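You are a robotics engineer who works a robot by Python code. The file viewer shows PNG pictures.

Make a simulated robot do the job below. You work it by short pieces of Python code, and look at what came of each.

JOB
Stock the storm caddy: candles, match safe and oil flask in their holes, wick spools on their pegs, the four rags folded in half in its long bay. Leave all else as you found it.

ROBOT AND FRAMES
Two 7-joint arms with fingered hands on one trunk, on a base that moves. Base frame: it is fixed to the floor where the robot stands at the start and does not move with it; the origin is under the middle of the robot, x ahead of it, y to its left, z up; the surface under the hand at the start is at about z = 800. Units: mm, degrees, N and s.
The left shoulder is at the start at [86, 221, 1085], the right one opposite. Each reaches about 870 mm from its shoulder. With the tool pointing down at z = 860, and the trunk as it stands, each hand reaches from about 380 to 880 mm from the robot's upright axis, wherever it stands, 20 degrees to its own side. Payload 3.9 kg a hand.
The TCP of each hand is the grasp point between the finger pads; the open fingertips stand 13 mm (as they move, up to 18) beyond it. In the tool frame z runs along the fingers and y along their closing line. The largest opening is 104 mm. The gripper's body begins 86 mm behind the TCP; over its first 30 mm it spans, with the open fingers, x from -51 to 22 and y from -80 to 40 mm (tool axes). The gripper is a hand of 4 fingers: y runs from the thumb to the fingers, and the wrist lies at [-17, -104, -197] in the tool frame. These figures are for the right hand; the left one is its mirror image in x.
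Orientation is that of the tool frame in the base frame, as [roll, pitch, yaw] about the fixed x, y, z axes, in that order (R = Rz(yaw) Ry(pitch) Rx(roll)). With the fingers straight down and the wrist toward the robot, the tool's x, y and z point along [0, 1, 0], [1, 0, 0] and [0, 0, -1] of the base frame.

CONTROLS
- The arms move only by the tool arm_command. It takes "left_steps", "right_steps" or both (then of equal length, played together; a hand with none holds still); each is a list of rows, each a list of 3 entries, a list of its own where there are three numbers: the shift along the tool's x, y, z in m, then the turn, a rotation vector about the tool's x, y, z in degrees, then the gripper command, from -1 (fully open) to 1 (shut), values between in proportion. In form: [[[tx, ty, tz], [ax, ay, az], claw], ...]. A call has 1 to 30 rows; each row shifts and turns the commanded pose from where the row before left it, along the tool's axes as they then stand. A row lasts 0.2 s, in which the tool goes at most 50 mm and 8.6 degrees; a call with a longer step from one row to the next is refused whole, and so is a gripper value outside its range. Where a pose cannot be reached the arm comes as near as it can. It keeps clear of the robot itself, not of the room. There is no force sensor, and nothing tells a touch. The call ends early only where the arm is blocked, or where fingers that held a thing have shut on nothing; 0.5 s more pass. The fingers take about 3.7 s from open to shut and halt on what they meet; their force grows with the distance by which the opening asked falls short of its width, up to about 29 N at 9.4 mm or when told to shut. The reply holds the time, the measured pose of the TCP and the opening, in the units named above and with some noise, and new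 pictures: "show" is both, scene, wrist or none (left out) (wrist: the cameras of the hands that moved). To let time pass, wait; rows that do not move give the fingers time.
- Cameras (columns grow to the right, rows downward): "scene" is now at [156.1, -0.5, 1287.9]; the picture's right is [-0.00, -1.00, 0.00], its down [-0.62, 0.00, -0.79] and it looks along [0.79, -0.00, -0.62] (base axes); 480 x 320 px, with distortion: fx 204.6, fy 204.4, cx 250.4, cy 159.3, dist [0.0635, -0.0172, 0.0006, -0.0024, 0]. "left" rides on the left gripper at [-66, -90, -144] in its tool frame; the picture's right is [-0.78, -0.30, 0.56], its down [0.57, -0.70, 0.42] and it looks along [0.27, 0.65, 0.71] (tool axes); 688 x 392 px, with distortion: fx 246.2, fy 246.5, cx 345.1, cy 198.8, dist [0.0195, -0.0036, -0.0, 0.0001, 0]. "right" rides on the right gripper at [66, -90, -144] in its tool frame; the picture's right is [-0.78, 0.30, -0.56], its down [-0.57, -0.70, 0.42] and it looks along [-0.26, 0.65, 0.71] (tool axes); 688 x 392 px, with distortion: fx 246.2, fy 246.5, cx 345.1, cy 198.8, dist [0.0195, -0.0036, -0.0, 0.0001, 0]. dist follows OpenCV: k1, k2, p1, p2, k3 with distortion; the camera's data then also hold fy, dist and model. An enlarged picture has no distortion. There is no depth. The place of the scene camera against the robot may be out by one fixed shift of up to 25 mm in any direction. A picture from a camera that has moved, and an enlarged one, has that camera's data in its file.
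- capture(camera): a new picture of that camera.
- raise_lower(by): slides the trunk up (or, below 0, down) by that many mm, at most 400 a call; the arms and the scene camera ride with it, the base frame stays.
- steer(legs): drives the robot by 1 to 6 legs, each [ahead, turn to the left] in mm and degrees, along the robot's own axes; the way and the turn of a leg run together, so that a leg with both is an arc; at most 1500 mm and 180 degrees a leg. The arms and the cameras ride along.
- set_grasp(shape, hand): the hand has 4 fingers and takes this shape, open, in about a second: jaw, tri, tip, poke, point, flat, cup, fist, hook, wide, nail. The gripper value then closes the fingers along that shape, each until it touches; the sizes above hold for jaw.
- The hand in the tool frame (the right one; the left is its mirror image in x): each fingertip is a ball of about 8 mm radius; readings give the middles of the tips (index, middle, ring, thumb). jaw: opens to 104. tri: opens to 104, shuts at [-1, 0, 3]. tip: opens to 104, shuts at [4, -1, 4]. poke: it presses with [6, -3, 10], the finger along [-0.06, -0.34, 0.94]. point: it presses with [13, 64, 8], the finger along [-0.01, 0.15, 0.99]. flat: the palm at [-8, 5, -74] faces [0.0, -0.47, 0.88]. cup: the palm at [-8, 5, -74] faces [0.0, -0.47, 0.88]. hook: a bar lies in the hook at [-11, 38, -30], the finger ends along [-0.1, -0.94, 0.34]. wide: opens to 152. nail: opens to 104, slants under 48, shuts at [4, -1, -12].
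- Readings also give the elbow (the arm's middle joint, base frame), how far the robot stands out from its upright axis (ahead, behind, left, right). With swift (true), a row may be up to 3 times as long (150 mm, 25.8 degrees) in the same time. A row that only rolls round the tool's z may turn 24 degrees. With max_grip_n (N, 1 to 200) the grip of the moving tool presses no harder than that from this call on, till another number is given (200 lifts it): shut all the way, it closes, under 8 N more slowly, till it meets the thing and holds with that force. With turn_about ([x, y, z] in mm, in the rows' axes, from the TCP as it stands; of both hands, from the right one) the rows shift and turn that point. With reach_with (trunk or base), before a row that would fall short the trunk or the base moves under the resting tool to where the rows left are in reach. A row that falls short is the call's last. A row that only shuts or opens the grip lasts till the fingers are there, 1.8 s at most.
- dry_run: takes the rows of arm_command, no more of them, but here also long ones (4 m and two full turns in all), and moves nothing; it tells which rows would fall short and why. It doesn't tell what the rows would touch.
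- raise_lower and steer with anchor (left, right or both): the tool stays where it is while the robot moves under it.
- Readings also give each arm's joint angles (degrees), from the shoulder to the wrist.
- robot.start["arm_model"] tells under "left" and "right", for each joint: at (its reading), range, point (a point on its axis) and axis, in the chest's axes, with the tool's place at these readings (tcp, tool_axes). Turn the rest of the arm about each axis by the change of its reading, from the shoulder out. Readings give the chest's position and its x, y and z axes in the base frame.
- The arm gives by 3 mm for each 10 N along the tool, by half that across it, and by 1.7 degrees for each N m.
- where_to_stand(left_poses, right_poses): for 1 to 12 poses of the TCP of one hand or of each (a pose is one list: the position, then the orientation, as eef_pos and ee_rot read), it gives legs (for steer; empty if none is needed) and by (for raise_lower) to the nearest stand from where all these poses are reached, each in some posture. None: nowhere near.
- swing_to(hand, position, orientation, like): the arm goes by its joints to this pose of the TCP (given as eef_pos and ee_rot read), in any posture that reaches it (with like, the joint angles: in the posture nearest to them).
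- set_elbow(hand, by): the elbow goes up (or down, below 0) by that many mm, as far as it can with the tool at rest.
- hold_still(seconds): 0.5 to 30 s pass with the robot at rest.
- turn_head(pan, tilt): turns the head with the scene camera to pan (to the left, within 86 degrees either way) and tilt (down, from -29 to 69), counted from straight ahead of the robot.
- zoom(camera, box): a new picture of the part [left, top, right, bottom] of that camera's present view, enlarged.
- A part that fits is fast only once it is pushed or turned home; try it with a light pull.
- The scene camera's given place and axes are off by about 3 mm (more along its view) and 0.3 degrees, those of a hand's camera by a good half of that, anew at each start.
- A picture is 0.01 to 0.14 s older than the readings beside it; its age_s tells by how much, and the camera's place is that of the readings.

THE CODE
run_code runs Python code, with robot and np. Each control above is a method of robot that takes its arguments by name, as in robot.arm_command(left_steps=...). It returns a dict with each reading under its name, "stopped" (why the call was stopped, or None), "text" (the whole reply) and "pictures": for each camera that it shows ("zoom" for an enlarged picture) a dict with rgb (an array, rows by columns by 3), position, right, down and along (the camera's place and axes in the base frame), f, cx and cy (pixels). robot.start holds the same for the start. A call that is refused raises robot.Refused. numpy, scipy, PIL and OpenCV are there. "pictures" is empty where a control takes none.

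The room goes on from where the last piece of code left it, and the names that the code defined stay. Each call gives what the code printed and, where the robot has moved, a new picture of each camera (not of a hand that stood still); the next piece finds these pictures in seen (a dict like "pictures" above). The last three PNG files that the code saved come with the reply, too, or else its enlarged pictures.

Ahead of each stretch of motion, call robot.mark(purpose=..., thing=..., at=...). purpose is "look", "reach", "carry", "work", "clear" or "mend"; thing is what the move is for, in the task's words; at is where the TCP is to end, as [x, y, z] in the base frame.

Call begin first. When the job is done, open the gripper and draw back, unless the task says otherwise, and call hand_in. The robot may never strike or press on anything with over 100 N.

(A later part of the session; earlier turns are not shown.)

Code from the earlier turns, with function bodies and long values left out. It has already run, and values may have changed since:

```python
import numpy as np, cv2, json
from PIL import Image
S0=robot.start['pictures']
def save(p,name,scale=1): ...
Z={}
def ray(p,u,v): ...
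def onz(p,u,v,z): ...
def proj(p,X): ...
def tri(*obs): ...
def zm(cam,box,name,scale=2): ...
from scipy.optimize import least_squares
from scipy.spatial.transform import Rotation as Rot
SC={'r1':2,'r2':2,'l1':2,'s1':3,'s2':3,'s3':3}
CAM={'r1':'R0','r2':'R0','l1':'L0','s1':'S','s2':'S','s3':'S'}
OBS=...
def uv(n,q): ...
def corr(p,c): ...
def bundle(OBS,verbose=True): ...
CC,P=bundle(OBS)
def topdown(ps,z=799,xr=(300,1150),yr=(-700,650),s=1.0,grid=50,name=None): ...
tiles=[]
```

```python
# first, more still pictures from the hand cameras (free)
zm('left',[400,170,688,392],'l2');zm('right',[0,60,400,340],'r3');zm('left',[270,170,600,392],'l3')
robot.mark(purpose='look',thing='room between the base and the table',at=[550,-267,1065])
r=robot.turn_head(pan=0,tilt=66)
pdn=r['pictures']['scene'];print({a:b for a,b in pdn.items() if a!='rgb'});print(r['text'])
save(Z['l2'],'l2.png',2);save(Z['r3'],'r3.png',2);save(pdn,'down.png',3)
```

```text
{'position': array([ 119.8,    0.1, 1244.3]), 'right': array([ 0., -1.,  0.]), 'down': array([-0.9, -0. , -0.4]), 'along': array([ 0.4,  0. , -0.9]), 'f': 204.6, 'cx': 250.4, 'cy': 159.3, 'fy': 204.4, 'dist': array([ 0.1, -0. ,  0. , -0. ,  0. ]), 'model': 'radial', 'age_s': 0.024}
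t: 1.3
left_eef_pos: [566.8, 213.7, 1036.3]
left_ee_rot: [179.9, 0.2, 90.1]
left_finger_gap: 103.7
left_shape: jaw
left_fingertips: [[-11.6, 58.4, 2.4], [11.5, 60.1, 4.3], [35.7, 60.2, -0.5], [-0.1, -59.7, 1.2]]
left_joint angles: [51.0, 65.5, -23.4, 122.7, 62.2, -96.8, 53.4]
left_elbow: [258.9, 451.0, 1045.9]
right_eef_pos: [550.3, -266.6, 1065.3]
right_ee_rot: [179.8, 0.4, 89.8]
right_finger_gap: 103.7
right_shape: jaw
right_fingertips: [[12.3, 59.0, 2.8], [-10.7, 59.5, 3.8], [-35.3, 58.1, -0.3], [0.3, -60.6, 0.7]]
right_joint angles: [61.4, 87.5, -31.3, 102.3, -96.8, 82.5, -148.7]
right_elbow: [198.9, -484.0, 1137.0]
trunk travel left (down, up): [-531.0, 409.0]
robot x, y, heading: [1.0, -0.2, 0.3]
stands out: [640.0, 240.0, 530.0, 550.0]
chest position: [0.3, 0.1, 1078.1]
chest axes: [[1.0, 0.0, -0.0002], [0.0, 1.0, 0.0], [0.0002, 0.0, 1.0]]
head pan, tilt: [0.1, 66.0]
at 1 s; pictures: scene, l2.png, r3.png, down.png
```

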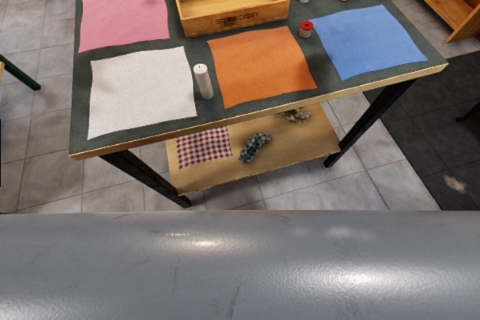

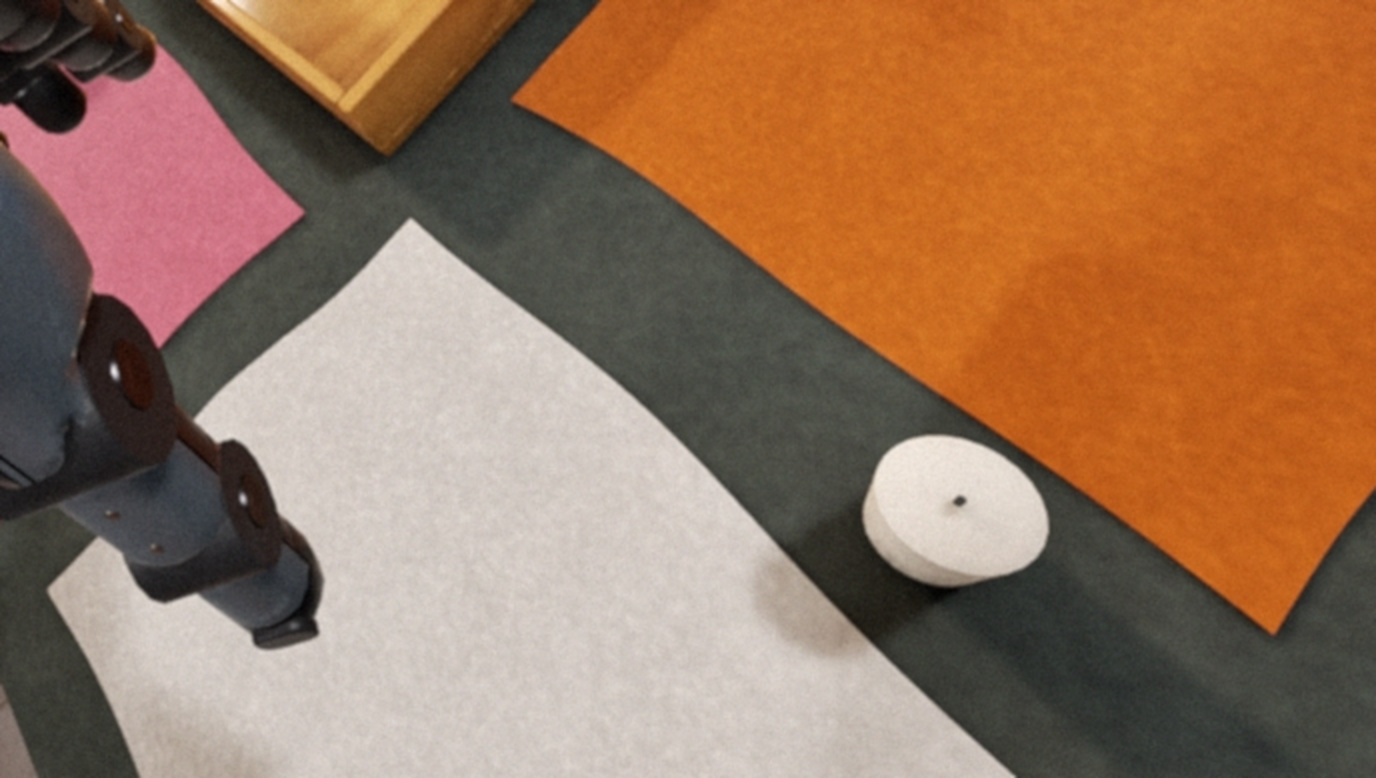

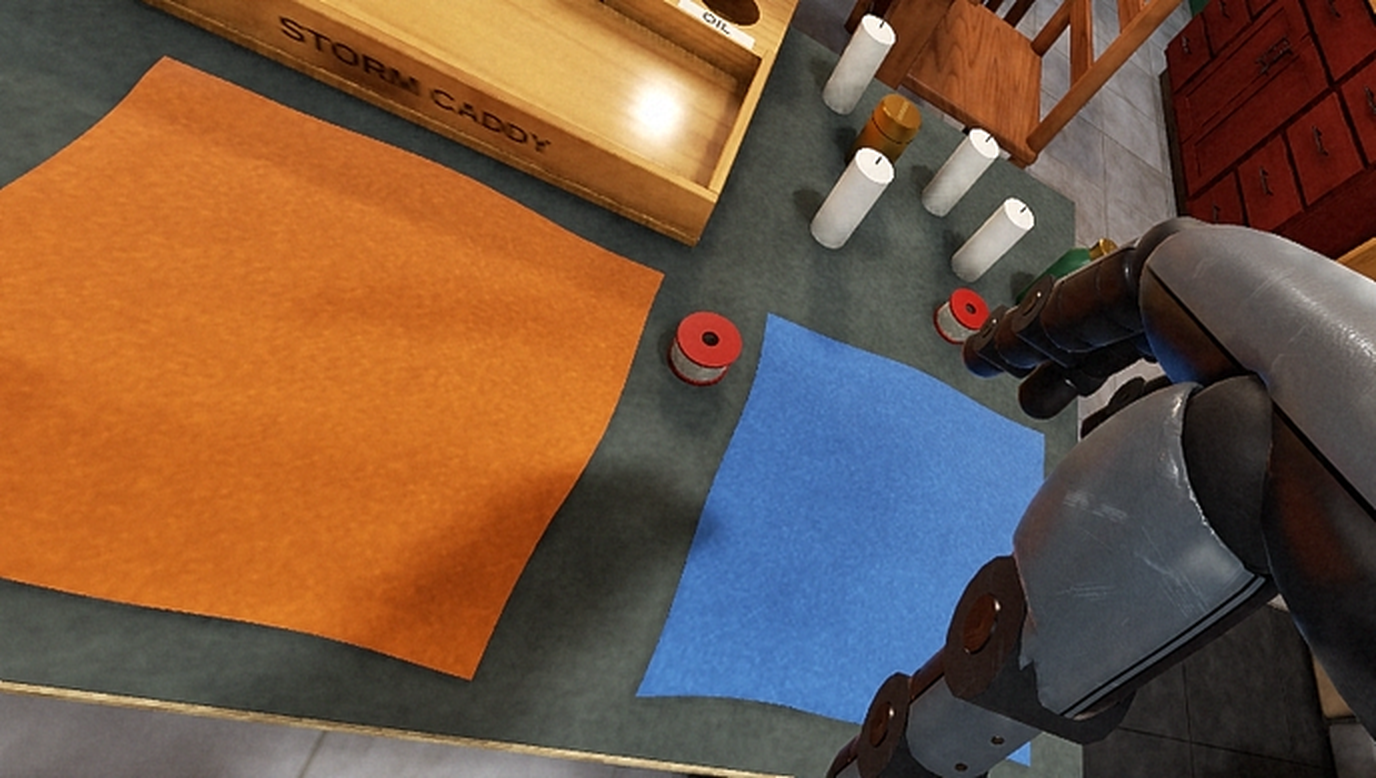

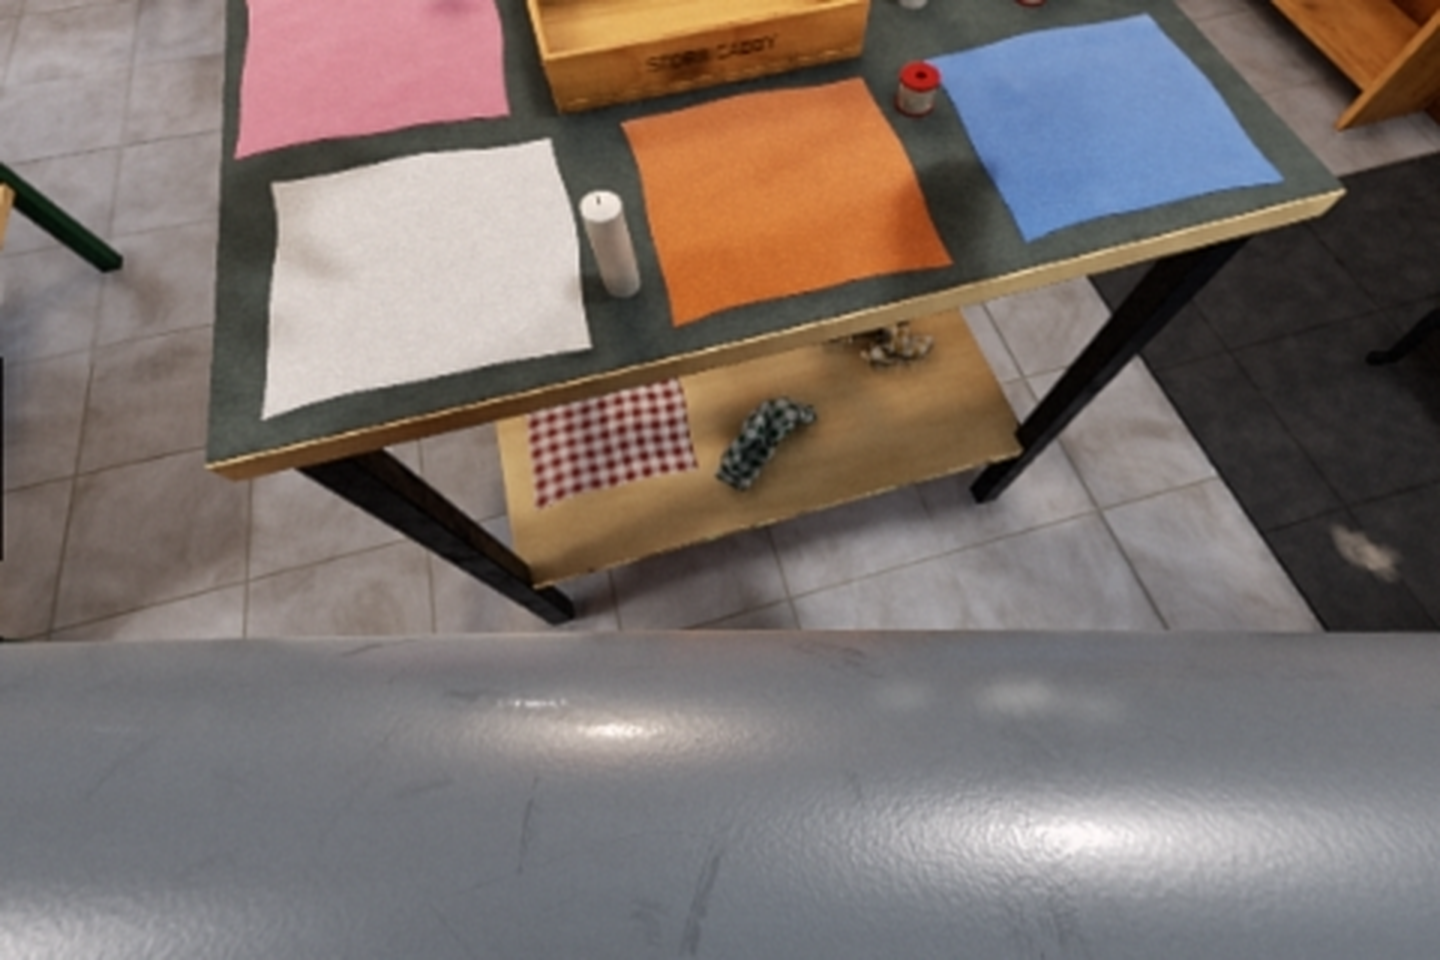

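```python
TH=np.radians(16.0);U=np.array([np.cos(TH),np.sin(TH),0]);V=np.array([-np.sin(TH),np.cos(TH),0]);EZ=np.array([0,0,1.])
RT=np.stack([U,V,EZ],1)
def T(p): return np.array(p,float)@RT      # base -> table axes
def B(*p): return RT@np.array(p if len(p)==3 else p[0],float)
for k in P: print(k,T(P[k]))
pd=corr(pdn,CC['S'])
for n,q,z in [('legL',(556,625),0),('legR',(982,503),0),('shelfL',(537,587),200),('shelfR',(1022,455),200),('tabL',(207,467),797),('tabR',(1343,190),797)]:
    print(n,T(onz(pd,q[0]/3,q[1]/3,z)))
zm('right',[0,280,200,392],'a');
for z in (0,150,300): print(z,onz(S0['right'],0,391,z),onz(S0['left'],687,391,z))
zm('scene',[150,30,270,110],'s4',3)
```

```text
A [ 954.1 -402.   884.1]
B [ 793.9 -423.4  885.3]
C [ 891.1 -513.7  886. ]
D [ 827.3 -551.8  888.3]
F [ 804.5 -618.4  919.6]
H1 [986.1 -54.  839.1]
H2 [ 986.6 -115.1  839.4]
H3 [ 986.7 -176.4  840. ]
H4 [ 986.2 -237.2  840.5]
H5 [ 986.9 -298.7  840.3]
HM [ 935.5 -206.5  840.5]
HO [ 934.9 -290.   841.1]
M [ 884.2 -439.1  872.6]
P1b [944.  -54.2 835.8]
P1t [931.6 -53.3 882.4]
P2b [ 939.5 -123.4  838.5]
P2t [ 931.8 -121.9  882.2]
S1 [ 637.6 -361.9  828.3]
S2 [ 758.1 -546.   830.5]
bFL [ 695.5 -397.1  799.7]
cBL [1013.9  -15.7  838.1]
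cBR [1012.4 -337.3  840.6]
cFLt [719.5 -14.9 855.6]
cFRt [ 722.4 -335.4  854.9]
oFL [696.7 -72.6 797.5]
oFR [ 691.2 -325.   799.6]
legL [432.8 271.7   0. ]
legR [ 434.5 -640.2    0. ]
shelfL [451.5 243.1 200. ]
shelfR [ 448.1 -651.6  200. ]
tabL [411.2 300.6 797. ]
tabR [ 415.2 -690.1  797. ]
0 [272.   35.8   0. ] [293.4 -84.4   0. ]
150 [295.3   6.6 150. ] [316.7 -54.8 150. ]
300 [318.7 -22.6 300. ] [340.1 -25.2 300. ]
at 1 s; pictures: a.png, s4.png
```

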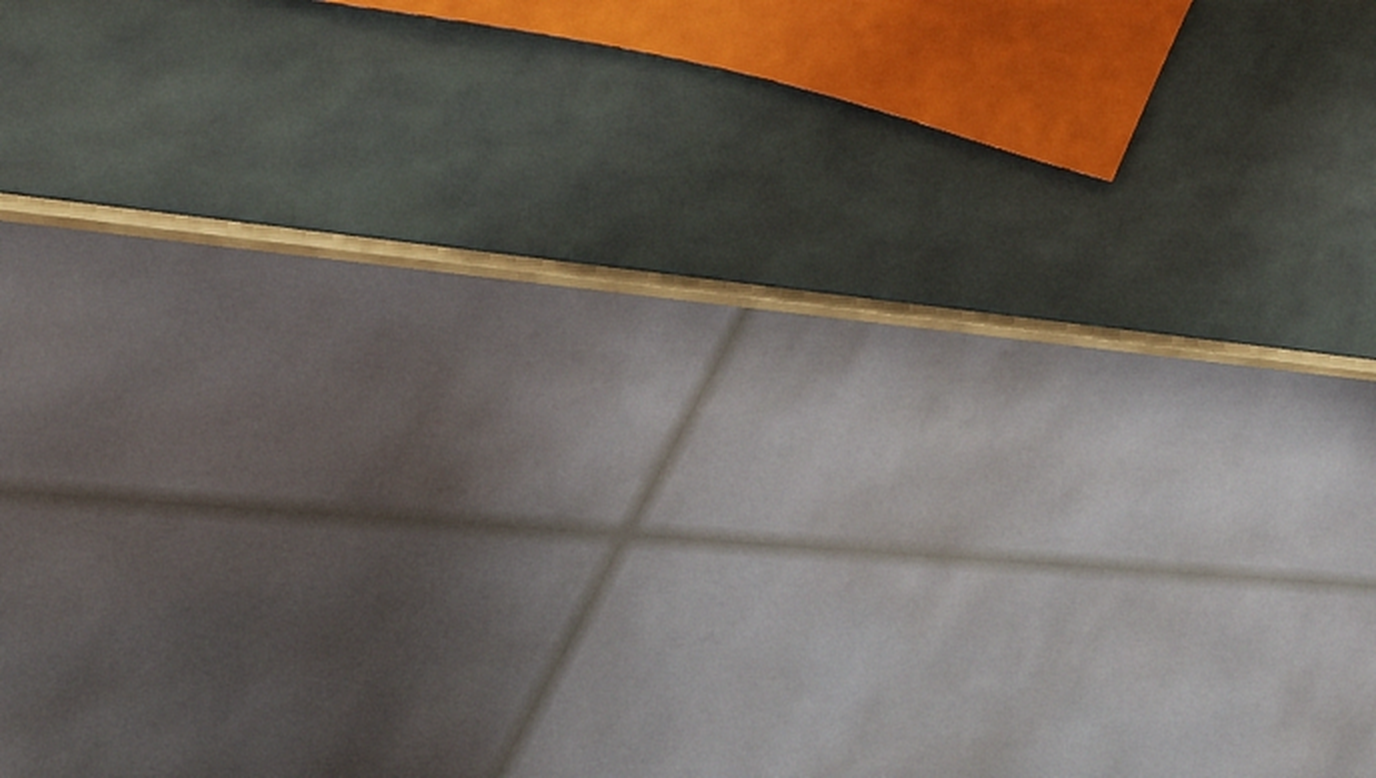

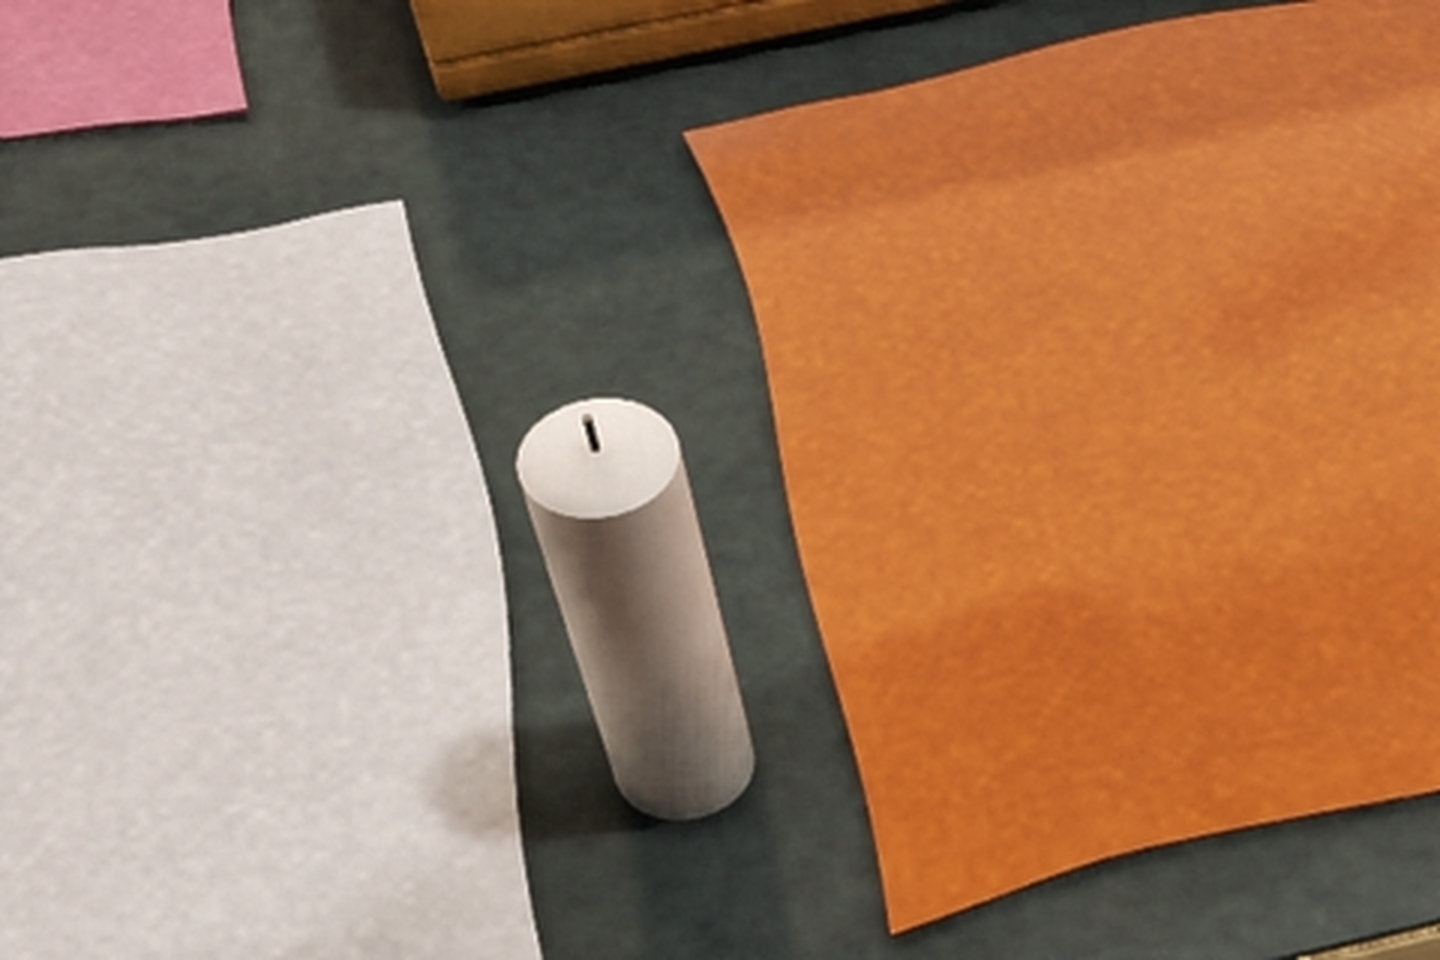

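```python
im=Image.fromarray(S0['scene']['rgb'].astype(np.uint8)).crop((150,70,310,150)).resize((1280,640),Image.BICUBIC);im.save('a.png')
im=Image.fromarray(S0['right']['rgb'].astype(np.uint8)).crop((200,0,400,110)).resize((1200,660),Image.BICUBIC);im.save('b.png')
def Pc(n): return corr(Z[n],CC[CAM[n]])
def width(n,q1,q2,z):
    a=onz(Pc(n),*uv(n,q1),z);b=onz(Pc(n),*uv(n,q2),z);return round(np.linalg.norm(a-b),1),T((a+b)/2)
print('H3',width('s1',(648,217),(774,213),840));print('HM',width('s1',(783,288),(946,283),840));print('HO',width('s1',(1081,242),(1271,238),840))
print('peg',width('s1',(523,330),(557,328),840),width('s1',(245,370),(278,369),840))
print('candB',width('s2',(1017,303),(1153,305),885));print('M',width('s2',(893,215),(1048,220),858))
print('F',width('s3',(960,375),(1102,385),800),width('s3',(1066,90),(1146,92),919))
print('S1',width('s3',(481,780),(632,785),828),width('s3',(543,778),(577,780),828))
for q in [(175,583),(1368,402),(195,835),(697,643)]: print(T(onz(Pc('s1' if q[0]!=697 else 's2'),*uv('s1',q),809)))
for q in [(150,477),(1372,295)]: print(T(onz(Pc('s1'),*uv('s1',q),840)))
Z['s4c']=corr(Z['s4'],CC['S'])
print('E',tri((Z['s4c'],*[(593+.5)/3-.5,(450+.5)/3-.5]),(corr(Z['l2'],CC['L0']),(957+.5)/2-.5,(502+.5)/2-.5)))
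for n,qs,ql in [('oNL',(891,935),(1273,634)),('oFL',(683,131),(512,100)),('wFR',(402,200),(410,218)),('pNR',(246,109),(305,212))]:
    X,e=tri((Z['s4c'],*[(qs[0]+.5)/3-.5,(qs[1]+.5)/3-.5]),(corr(Z['l2'],CC['L0']),(ql[0]+.5)/2-.5,(ql[1]+.5)/2-.5));print(n,T(X),e)
```

```text
H3 (np.float64(33.3), array([ 986.2, -176.4,  840. ]))
HM (np.float64(41.8), array([ 936.3, -206.5,  840. ]))
HO (np.float64(49.9), array([ 937.2, -290.5,  840. ]))
peg (np.float64(8.5), array([ 937.4, -123. ,  840. ])) (np.float64(8.1), array([936.7, -53.8, 840. ]))
candB (np.float64(31.3), array([ 791.5, -421.6,  885. ]))
M (np.float64(39.7), array([ 888.2, -440.9,  858. ]))
F (np.float64(47.2), array([ 825.3, -640.8,  800. ])) (np.float64(24.2), array([ 800.4, -616.7,  919. ]))
S1 (np.float64(39.4), array([ 636.8, -361.5,  828. ])) (np.float64(8.8), array([ 637.9, -363.1,  828. ]))
[894.5 -24.4 809. ]
[ 893.7 -329.7  809. ]
[789.8 -20.5 809. ]
[ 790.8 -330.5  809. ]
[892.5 -23.6 840. ]
[ 894.2 -329.7  840. ]
E (array([487. , 108.8, 886.8]), [1.9, 1.9])
oNL [440.2 -62.7 803.3] [1.5, 1.5]
oFL [692.8 -69.5 804.5] [1.4, 1.4]
wFR [690.5   1.3 802.2] [1.5, 1.5]
pNR [732.8  33.5 803.1] [1.7, 1.7]
at 1 s; pictures: a.png, b.png
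```

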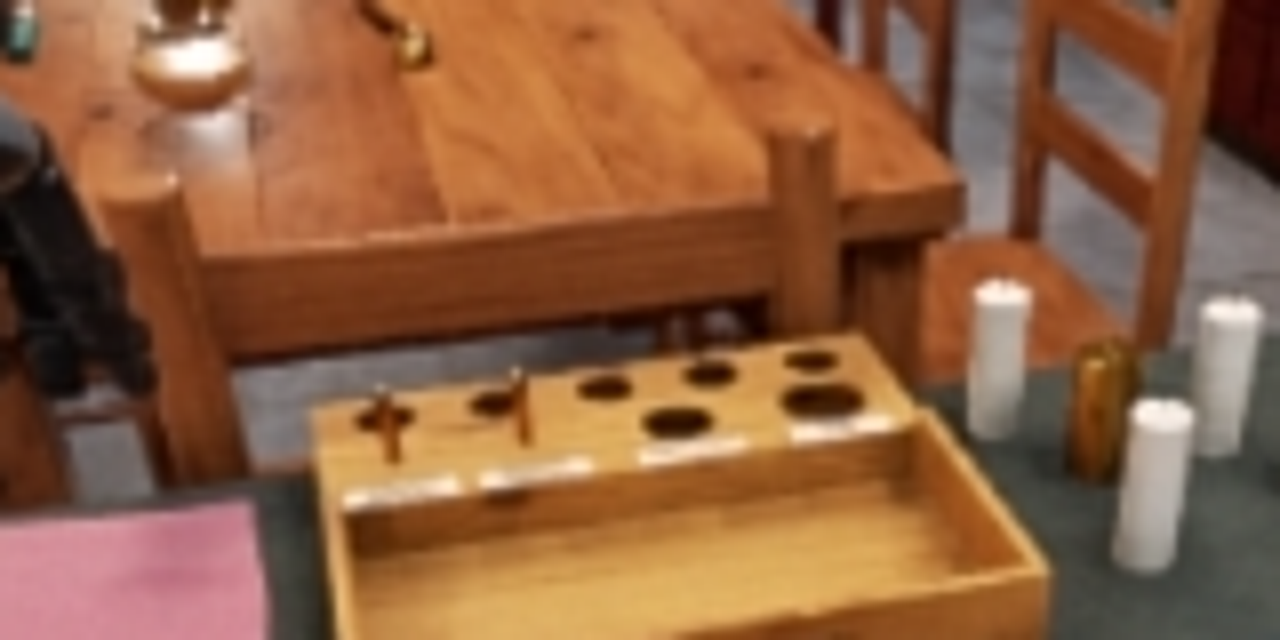

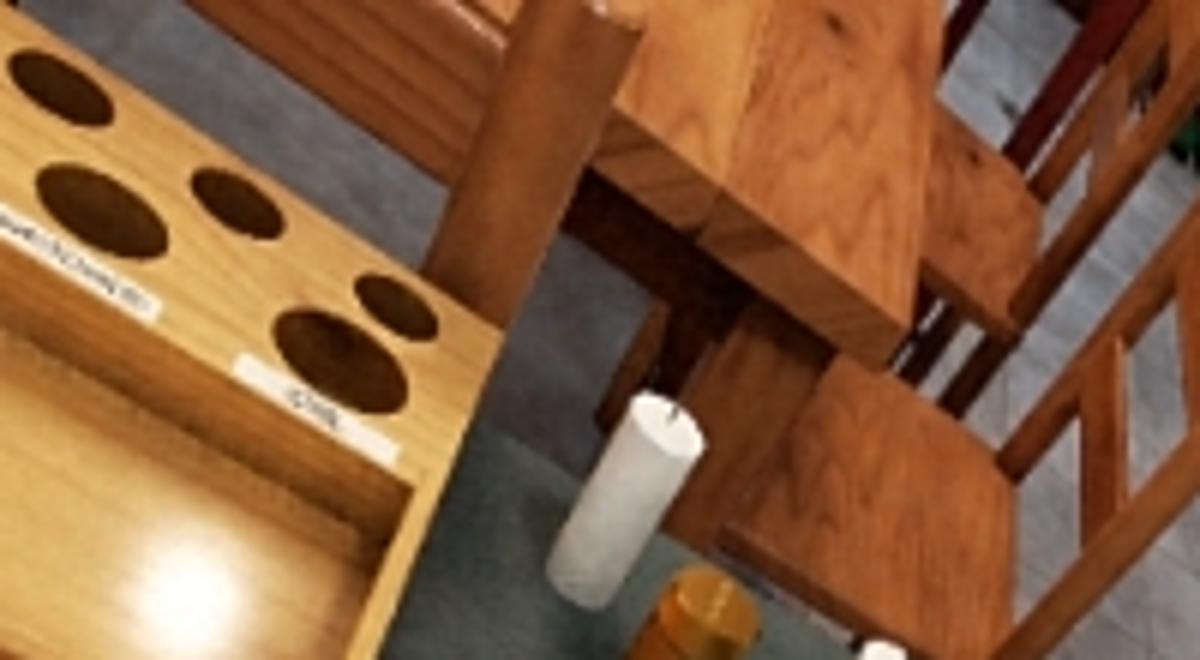

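```python
Sc=corr(S0['scene'],CC['S']);Rc=corr(S0['right'],CC['R0'])
X,e=tri((Sc,246,95.2),(Rc,284,7));print('rail',T(X),e)
X,e=tri((Sc,150+963/8-.5,70+182/8-.5),(Rc,200+907/6-.5,330/6-.5));print('dining corner',T(X),e)
X,e=tri((Sc,150+143/8-.5,70+188/8-.5),(Pc('l1'),25,212));print('left post',T(X),e)
AM=robot.start['arm_model']
def fk(h,q,allp=False):
    m=AM[h];R=np.eye(3);t=np.zeros(3);pts=[];axs=[]
    for i in range(7):
        a=np.array(m['axis'][i]);p=np.array(m['point'][i])
        pts.append(R@p+t);axs.append(R@a)
        Ri=Rot.from_rotvec(a/np.linalg.norm(a)*np.radians(q[i]-m['at'][i])).as_matrix()
        t=t+R@(p-Ri@p);R=R@Ri
    pos=R@np.array(m['tcp'])+t;Rt=R@np.array(m['tool_axes']).T
    return (pos,Rt,np.array(pts),np.array(axs)) if allp else (pos,Rt)
def ik(h,pos,R,q0=None,it=150,margin=4):
    m=AM[h];lo=np.array(m['range'])[:,0]+margin;hi=np.array(m['range'])[:,1]-margin
    q=np.array(m['at'] if q0 is None else q0,float)
    for _ in range(it):
        p,Rt,pts,axs=fk(h,q,True)
        e=np.r_[pos-p,200*Rot.from_matrix(R@Rt.T).as_rotvec()]
        if np.linalg.norm(e)<.3: break
        J=np.r_[np.cross(axs,p-pts).T,200*axs.T]
        w=np.ones(7)
        for _2 in range(3):
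            Jw=J*w;dq=w*(Jw.T@np.linalg.solve(Jw@Jw.T+100*np.eye(6),e))
            bad=((q<=lo+1e-6)&(dq<0))|((q>=hi-1e-6)&(dq>0))
            if not bad.any(): break
            w[bad]=0
        dq=np.degrees(dq);dq*=min(1,10/max(np.abs(dq).max(),1e-9))
        q=np.clip(q+dq,lo,hi)
    return q,np.linalg.norm(e)
def Rdown(yaw,tilt=0,lean=0):
    # yaw: direction of tool y from table u (deg, left +); tilt: fingers lean toward +y ; table axes -> base
    R0=np.array([[0,1,0],[1,0,0],[0,0,-1.]])
    return RT@Rot.from_euler('z',yaw,degrees=True).as_matrix()@R0@Rot.from_euler('x',-tilt,degrees=True).as_matrix()@Rot.from_euler('y',lean,degrees=True).as_matrix()
def tochest(st,pos,R,cz=1078):
    # st=(u,v,heading from u)
    Rb=Rot.from_euler('z',st[2]+16,degrees=True).as_matrix()
    return Rb.T@(pos-B(st[0],st[1],cz)),Rb.T@R
def chk(h,st,puv,yaw,tilt=0,cz=1078,q0=None):
    q,e=ik(h,*tochest(st,B(*puv),Rdown(yaw,tilt),cz),q0=q0);return q,e
print(Rdown(-16),Rdown(-16,20))
for st in [(160,-50,0),(160,-130,0),(160,-130,20),(170,-175,20),(170,-50,-16),(160,-50,10)]:
    print(st)
    for h,p,y in [('left',(986,-54,880),0),('left',(986,-54,880),-20),('right',(986,-54,880),20),('right',(986,-115,880),0),('right',(986,-115,880),20),('right',(986,-298,880),0),('right',(954,-402,870),0),('right',(804,-618,890),-20),('right',(936,-206,870),70),('right',(936,-125,860),80),('right',(936,-54,860),80),('left',(936,-54,860),-80),('left',(498,-31,870),-30)]:
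        q,e=chk(h,st,p,y);print('  ',h,p,y,round(e),np.round(q))
```

```text
rail [1073.7 -297.5  905.6] [3.0, 3.0]
dining corner [1464.  -578.8  749.3] [0.5, 0.5]
left post [1054.6   46.9  952.8] [1.5, 1.5]
[[-0.  1.  0.]
 [ 1.  0.  0.]
 [ 0.  0. -1.]] [[-0.   0.9  0.3]
 [ 1.   0.   0. ]
 [ 0.   0.3 -0.9]]
(160, -50, 0)
   left (986, -54, 880) 0 18 [ 94.   8. -99.  26.  89. -49.  46.]
   left (986, -54, 880) -20 20 [ 91.  11. -84.  25.  90. -47.  16.]
   right (986, -54, 880) 20 39 [  88.   20.  -79.   25.  -95.   44. -168.]
   right (986, -115, 880) 0 9 [  88.   12.  -32.    6. -139.   52. -168.]
   right (986, -115, 880) 20 40 [  89.   29.  -89.   33.  -86.   42. -168.]
   right (986, -298, 880) 0 20 [  83.   42.  -81.   31.  -90.   47. -168.]
   right (954, -402, 870) 0 30 [  80.   57.  -86.   44.  -87.   42. -168.]
   right (804, -618, 890) -20 11 [  57.   87.  -62.   60.  -89.   49. -168.]
   right (936, -206, 870) 70 28 [  97.   23. -143.   16. -160.  -68.  -78.]
   right (936, -125, 860) 80 38 [  98.   16. -143.   16. -160.  -66.  -81.]
   right (936, -54, 860) 80 42 [ 101.   11. -143.   19. -160.  -59.  -77.]
   left (936, -54, 860) -80 37 [ 85.  11. -45.  22.  91. -69. -60.]
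   left (498, -31, 870) -30 15 [ -12.  -19.  -54.  140.  -31. -109.   -7.]
(160, -130, 0)
   left (986, -54, 880) 0 0 [ 89.  11. -79.  20.  75. -53.  33.]
   left (986, -54, 880) -20 6 [ 89.  17. -78.  26.  90. -49.   7.]
   right (986, -54, 880) 20 46 [  91.    9.  -83.   15.  -89.   41. -168.]
   right (986, -115, 880) 0 26 [  84.    6.  -17.   16. -160.   56. -159.]
   right (986, -115, 880) 20 40 [  90.   17.  -84.   23.  -90.   43. -168.]
   right (986, -298, 880) 0 9 [  86.   31.  -81.   22.  -90.   49. -168.]
   right (954, -402, 870) 0 10 [  81.   50.  -80.   41.  -90.   47. -168.]
   right (804, -618, 890) -20 0 [  45.   82.  -39.   71. -105.   58. -158.]
   right (936, -206, 870) 70 140 [ 110.   44. -128.   71.  -89.    4. -168.]
   right (936, -125, 860) 80 43 [ 101.   10. -143.   19. -160.  -58.  -76.]
   right (936, -54, 860) 80 149 [ 107.   28. -122.   61.  -89.    5. -168.]
   left (936, -54, 860) -80 31 [ 80.  20. -43.  28.  91. -74. -63.]
   left (498, -31, 870) -30 54 [  -9.  -19.  -41.  140.  -30. -111.  -15.]
(160, -130, 20)
   left (986, -54, 880) 0 69 [ 95. -12. -97.  13.  92. -41.  33.]
   left (986, -54, 880) -20 79 [ 92.  -5. -83.  23.  90. -40.  10.]
   right (986, -54, 880) 20 1 [  84.   41.  -80.   34.  -90.   50. -168.]
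   right (986, -115, 880) 0 0 [  72.   45.  -49.   46. -128.   66. -145.]
   right (986, -115, 880) 20 4 [  81.   52.  -79.   44.  -90.   49. -168.]
   right (986, -298, 880) 0 0 [  58.   66.  -42.   56. -115.   61. -159.]
   right (954, -402, 870) 0 0 [  45.   79.  -39.   62. -102.   55. -167.]
   right (804, -618, 890) -20 0 [  35.  123.  -71.   83.  -62.   31. -167.]
   right (936, -206, 870) 70 121 [ 115.   70. -143.   87.  -92.    3. -168.]
   right (936, -125, 860) 80 17 [  89.   29. -143.    6. -160.  -77.  -76.]
   right (936, -54, 860) 80 127 [ 105.   58. -123.   78.  -97.    9. -168.]
   left (936, -54, 860) -80 95 [ 89.  -5. -47.  18.  92. -65. -68.]
   left (498, -31, 870) -30 1 [  -6.  -19.  -48.  139.  -12. -111.  -17.]
(170, -175, 20)
   left (986, -54, 880) 0 61 [ 94.  -7. -93.  16.  91. -44.  29.]
   left (986, -54, 880) -20 67 [ 91.   1. -80.  28.  89. -42.   7.]
   right (986, -54, 880) 20 0 [  78.   31.  -47.   30. -121.   58. -168.]
   right (986, -115, 880) 0 0 [  75.   40.  -50.   44. -130.   67. -142.]
   right (986, -115, 880) 20 0 [  71.   42.  -47.   42. -118.   60. -168.]
   right (986, -298, 880) 0 0 [  60.   64.  -44.   59. -119.   63. -152.]
   right (954, -402, 870) 0 0 [  46.   78.  -40.   68. -107.   57. -158.]
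   right (804, -618, 890) -20 0 [  32.  125.  -64.   91.  -72.   31. -154.]
   right (936, -206, 870) 70 115 [ 110.   72. -130.   86.  -95.   11. -168.]
   right (936, -125, 860) 80 125 [ 114.   57. -139.   81.  -90.    1. -168.]
   right (936, -54, 860) 80 127 [ 102.   56. -116.   75.  -96.   14. -168.]
   left (936, -54, 860) -80 80 [ 87.   0. -46.  22.  91. -67. -69.]
   left (498, -31, 870) -30 19 [  -6.  -19.  -41.  140.  -11. -111.  -23.]
(170, -50, -16)
   left (986, -54, 880) 0 0 [ 66.  37. -50.  63.  41. -72.  52.]
   left (986, -54, 880) -20 0 [ 65.  39. -45.  63.  51. -65.  28.]
   right (986, -54, 880) 20 75 [  93.    3.  -81.   22.  -93.   36. -168.]
   right (986, -115, 880) 0 54 [  85.   -5.  -14.   16. -160.   50. -166.]
   right (986, -115, 880) 20 70 [  92.    6.  -81.   22.  -95.   38. -168.]
   right (986, -298, 880) 0 48 [  89.   17.  -84.   18.  -90.   41. -168.]
   right (954, -402, 870) 0 49 [  85.   31.  -80.   30.  -95.   42. -168.]
   right (804, -618, 890) -20 15 [  78.   63.  -78.   49.  -90.   48. -168.]
   right (936, -206, 870) 70 61 [  98.    3. -143.    8. -160.  -62.  -76.]
   right (936, -125, 860) 80 76 [ 100.   -6. -143.    6. -160.  -63.  -78.]
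   right (936, -54, 860) 80 84 [ 107.   -8. -140.   16. -160.  -54.  -75.]
   left (936, -54, 860) -80 0 [ 67.  37. -35.  48.  86. -77. -49.]
   left (498, -31, 870) -30 61 [ -12.  -19.  -51.  140.  -47. -111.   -2.]
(160, -50, 10)
   left (986, -54, 880) 0 56 [ 95.  -7. -99.  16.  91. -46.  41.]
   left (986, -54, 880) -20 58 [ 92.   2. -87.  28.  89. -42.  20.]
   right (986, -54, 880) 20 19 [  86.   37.  -82.   36.  -90.   47. -168.]
   right (986, -115, 880) 0 0 [  76.   36.  -48.   36. -125.   62. -156.]
   right (986, -115, 880) 20 25 [  81.   46.  -76.   44.  -95.   48. -168.]
   right (986, -298, 880) 0 7 [  77.   60.  -77.   42.  -90.   49. -168.]
   right (954, -402, 870) 0 22 [  73.   75.  -80.   53.  -87.   43. -168.]
   right (804, -618, 890) -20 13 [  11.   97.  -17.   65.  -89.   49. -168.]
   right (936, -206, 870) 70 14 [  89.   31. -143.    6. -160.  -77.  -78.]
   right (936, -125, 860) 80 44 [  91.   24. -143.    7. -160.  -76.  -80.]
   right (936, -54, 860) 80 21 [  92.   18. -143.    6. -160.  -72.  -76.]
   left (936, -54, 860) -80 73 [ 89.  -1. -47.  17.  92. -65. -63.]
   left (498, -31, 870) -30 0 [  -0.   -9.  -55.  140.  -14. -110.    5.]
at 1 s; pictures: none, as the robot has not moved
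```

```python
ST=dict(robot.start)
def upd(r):
    for k,v in r.items():
        if k not in('pictures','text'): ST[k]=v
    if r.get('stopped'): print('STOPPED',r['stopped'])
    return r
upd(r)
robot.mark(purpose='reach',thing='candle',at=[487,109,868])
r=upd(robot.set_grasp(shape='tri',hand='left'))
print(r['text'])
```

```text
t: 2.2
left_eef_pos: [566.8, 213.7, 1036.3]
left_ee_rot: [179.9, 0.2, 90.1]
left_finger_gap: 103.7
left_shape: tri
left_fingertips: [[-11.6, 58.4, 2.4], [11.5, 60.1, 4.3], [30.4, -7.8, -48.8], [-0.1, -59.7, 1.2]]
left_joint angles: [51.0, 65.5, -23.4, 122.7, 62.2, -96.8, 53.4]
left_elbow: [258.9, 451.0, 1045.9]
right_eef_pos: [550.3, -266.6, 1065.3]
right_ee_rot: [179.8, 0.4, 89.8]
right_finger_gap: 103.7
right_shape: jaw
right_fingertips: [[12.3, 59.0, 2.8], [-10.7, 59.5, 3.8], [-35.3, 58.1, -0.3], [0.3, -60.6, 0.7]]
right_joint angles: [61.4, 87.5, -31.3, 102.3, -96.8, 82.5, -148.7]
right_elbow: [198.9, -484.0, 1137.0]
trunk travel left (down, up): [-531.0, 409.0]
robot x, y, heading: [1.0, -0.2, 0.3]
stands out: [640.0, 240.0, 530.0, 550.0]
chest position: [0.3, 0.1, 1078.1]
chest axes: [[1.0, 0.0, -0.0001], [0.0, 1.0, 0.0], [0.0001, 0.0, 1.0]]
head pan, tilt: [0.1, 66.0]
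at 2 s; pictures: scene
```

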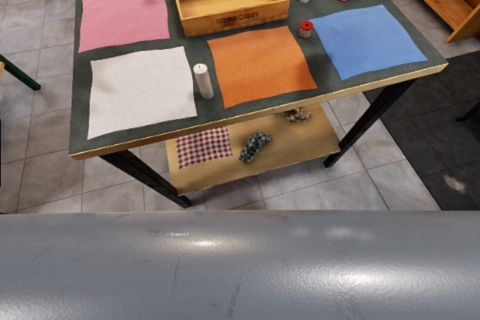

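```python
from scipy.spatial.transform import Slerp
def pose(h,S=None):
    S=S or ST
    return np.array(S[h+'_eef_pos'],float),Rot.from_euler('xyz',S[h+'_ee_rot'],degrees=True).as_matrix()
def claw(gap): return float(np.clip(1-gap/52.,-1,1))
GRIP={'left':-1.,'right':-1.}
def dense(p0,R0,wps,rad=40):
    # wps: list of (pos,R,claw); returns densely sampled rounded path
    Ps=[p0]+[np.array(w[0],float) for w in wps];Rs=[R0]+[w[1] for w in wps]
    L=[max(np.linalg.norm(Ps[i+1]-Ps[i]),5.3*np.degrees(Rot.from_matrix(Rs[i].T@Rs[i+1]).magnitude()),1e-3) for i in range(len(wps))]
    return Ps,Rs,np.r_[0,np.cumsum(L)]
def sample(Ps,Rs,s,q,rad):
    sl=Slerp(s,Rot.from_matrix(np.array(Rs)));Pa=np.array(Ps)
    out=[]
    for x in q:
        w=min(rad,x-s[0],s[-1]-x);xs=np.clip(x+np.linspace(-1,1,9)*max(w,0),s[0],s[-1])
        out.append((np.array([np.interp(xs,s,Pa[:,k]).mean() for k in range(3)]),sl(xs).mean().as_matrix()))
    return out
def prof(L,v,a=14,vend=None):
    n=1
    while True:
        w=np.minimum(v,np.minimum(a*(np.arange(n)+.7),(vend or a)*(np.arange(n)[::-1]+.7)))
        if w.sum()>=L: break
        n+=1
    return np.cumsum(w)/w.sum()
def torows(p,R,ps,cs):
    rows=[]
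    for (p2,R2),c in zip(ps,cs):
        rows.append([(R.T@(p2-p)/1000).tolist(),np.degrees(Rot.from_matrix(R.T@R2).as_rotvec()).tolist(),float(c)]);p,R=p2,R2
    return rows
def plan(paths,v=42,rad=30,a=14,vend=None,start=None):
    D={}
    for h,w in paths.items():
        p0,R0=(start or {}).get(h) or pose(h);D[h]=(p0,R0)+dense(p0,R0,w)
    f=prof(max(d[4][-1] for d in D.values()),v,a,vend);out={}
    for h,(p0,R0,Ps,Rs,s) in D.items():
        q=f*s[-1];cl=[GRIP[h]]
        for w in paths[h]: cl.append(w[2] if len(w)>2 and w[2] is not None else cl[-1])
        cs=[cl[min(len(cl)-1,max(1,int(np.searchsorted(s,x-1e-6))))] for x in q]
        out[h+'_steps']=torows(p0,R0,sample(Ps,Rs,s,q,rad),cs)
    return out
def brief(h):
    p,R=pose(h);Rt=RT.T@R
    print(h,'t',ST['t'],'uvz',T(p),'yaw %.1f'%np.degrees(np.arctan2(Rt[1,1],Rt[0,1])),'zaxis',np.round(Rt[:,2],3).tolist(),'gap',ST[h+'_finger_gap'],'q',np.round(ST[h+'_joint angles']),'chestz',ST['chest position'][2])
def run(rows,show='none',**kw):
    n=len(next(iter(rows.values())));r=None
    for i in range(0,n,30):
        r=upd(robot.arm_command(**{k:v[i:i+30] for k,v in rows.items()},show=show if i+30>=n else 'none',**kw))
        for k,v in rows.items(): GRIP[k[:-6]]=v[i:i+30][-1][2]
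        extra=[l for l in r['text'].split('\n') if not any(l.startswith(x) for x in('t:','left_','right_','trunk travel','robot x','stands out','chest ','head pan'))]
        if extra: print(extra)
        if r.get('stopped'): break
    for k in rows: brief(k[:-6])
    return r
def go(h,wps,show='none',kw={},**k): return run(plan({h:wps},**k),show,**kw)
def dry(rows): print(len(next(iter(rows.values()))),'rows:',robot.dry_run(**rows)['text'])
E=np.array([487.,108.8,886.])
RE=Rdown(-30)
rows=plan({'left':[(E+[0,0,45],RE,claw(60)),(E+[0,0,-20],RE)]})
dry(rows)
```

```text
9 rows: every row is in reach
left fingertips at the last pose, as now bent (base frame): [[541.0, 83.0, 863.0], [548.0, 105.0, 862.0], [486.0, 140.0, 915.0], [429.0, 124.0, 865.0]]
at 2 s; pictures: scene
```

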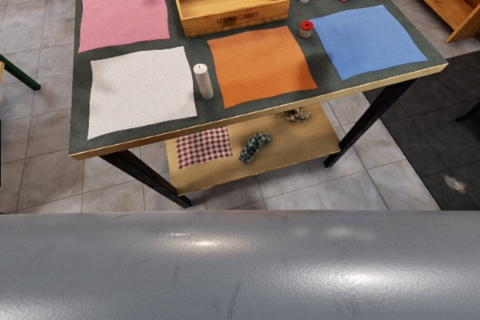

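```python
robot.mark(purpose='reach',thing='candle',at=[487,109,866])
r=go('left',[(E+[0,0,32],RE,claw(60))],show='wrist')
pl=r['pictures']['left'];print(ST['left_fingertips'])
save(pl,'a.png',2)
```

```text
["left joints allow a turn about the tool's z of: [230.0, -100.0]"]
left t 4.1 uvz [497.4 -30.1 917.5] yaw -30.1 zaxis [-0.001, 0.002, -1.0] gap 59.0 q [ 40.  60. -37. 140.  47. -89.  59.] chestz 1078.1
[[-9.6, 37.4, 4.1], [11.2, 37.4, 3.9], [29.7, -6.6, -53.9], [-0.3, -38.7, 3.3]]
at 4 s; pictures: scene, left, a.png
```

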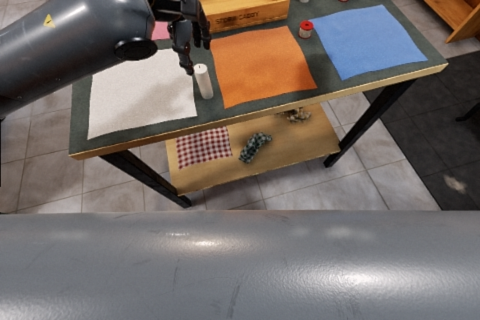

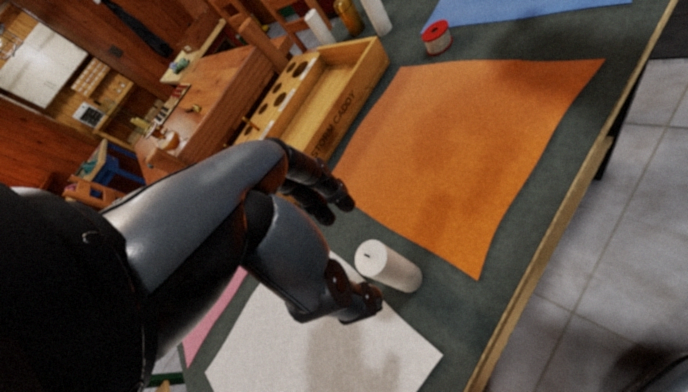

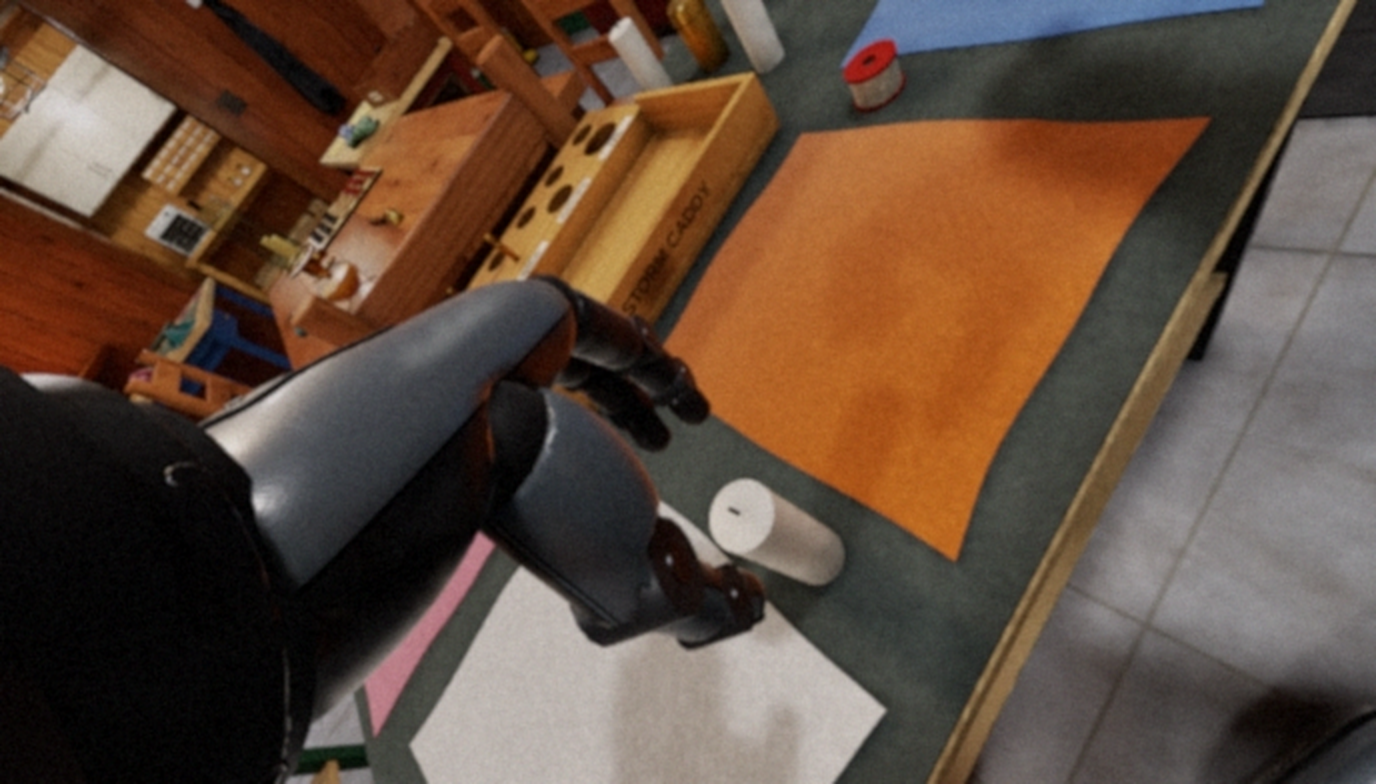

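```python
pa=zm('left',[560,310,688,392],'a');pb=zm('left',[330,225,450,305],'b')
for q in [(1270,783),(1320,742),(1375,710)]:
    print([onz(pl,q[0]/2,q[1]/2,z)[:2] for z in (30,150,300)])
for z in (800,886): print(z,(proj(pb,[487,108.8,z])+.5)*2-.5)
```

```text
[array([221.2, -10.3]), array([240.1,  -1.4]), array([263.7,   9.8])]
[array([221.5, -85.9]), array([240.4, -68.2]), array([264., -46.])]
[array([ 214.6, -154.2]), array([ 234.3, -128.5]), array([258.9, -96.4])]
800 [[878.  530.5]]
886 [[493.5 333.9]]
at 4 s; pictures: a.png, b.png
```

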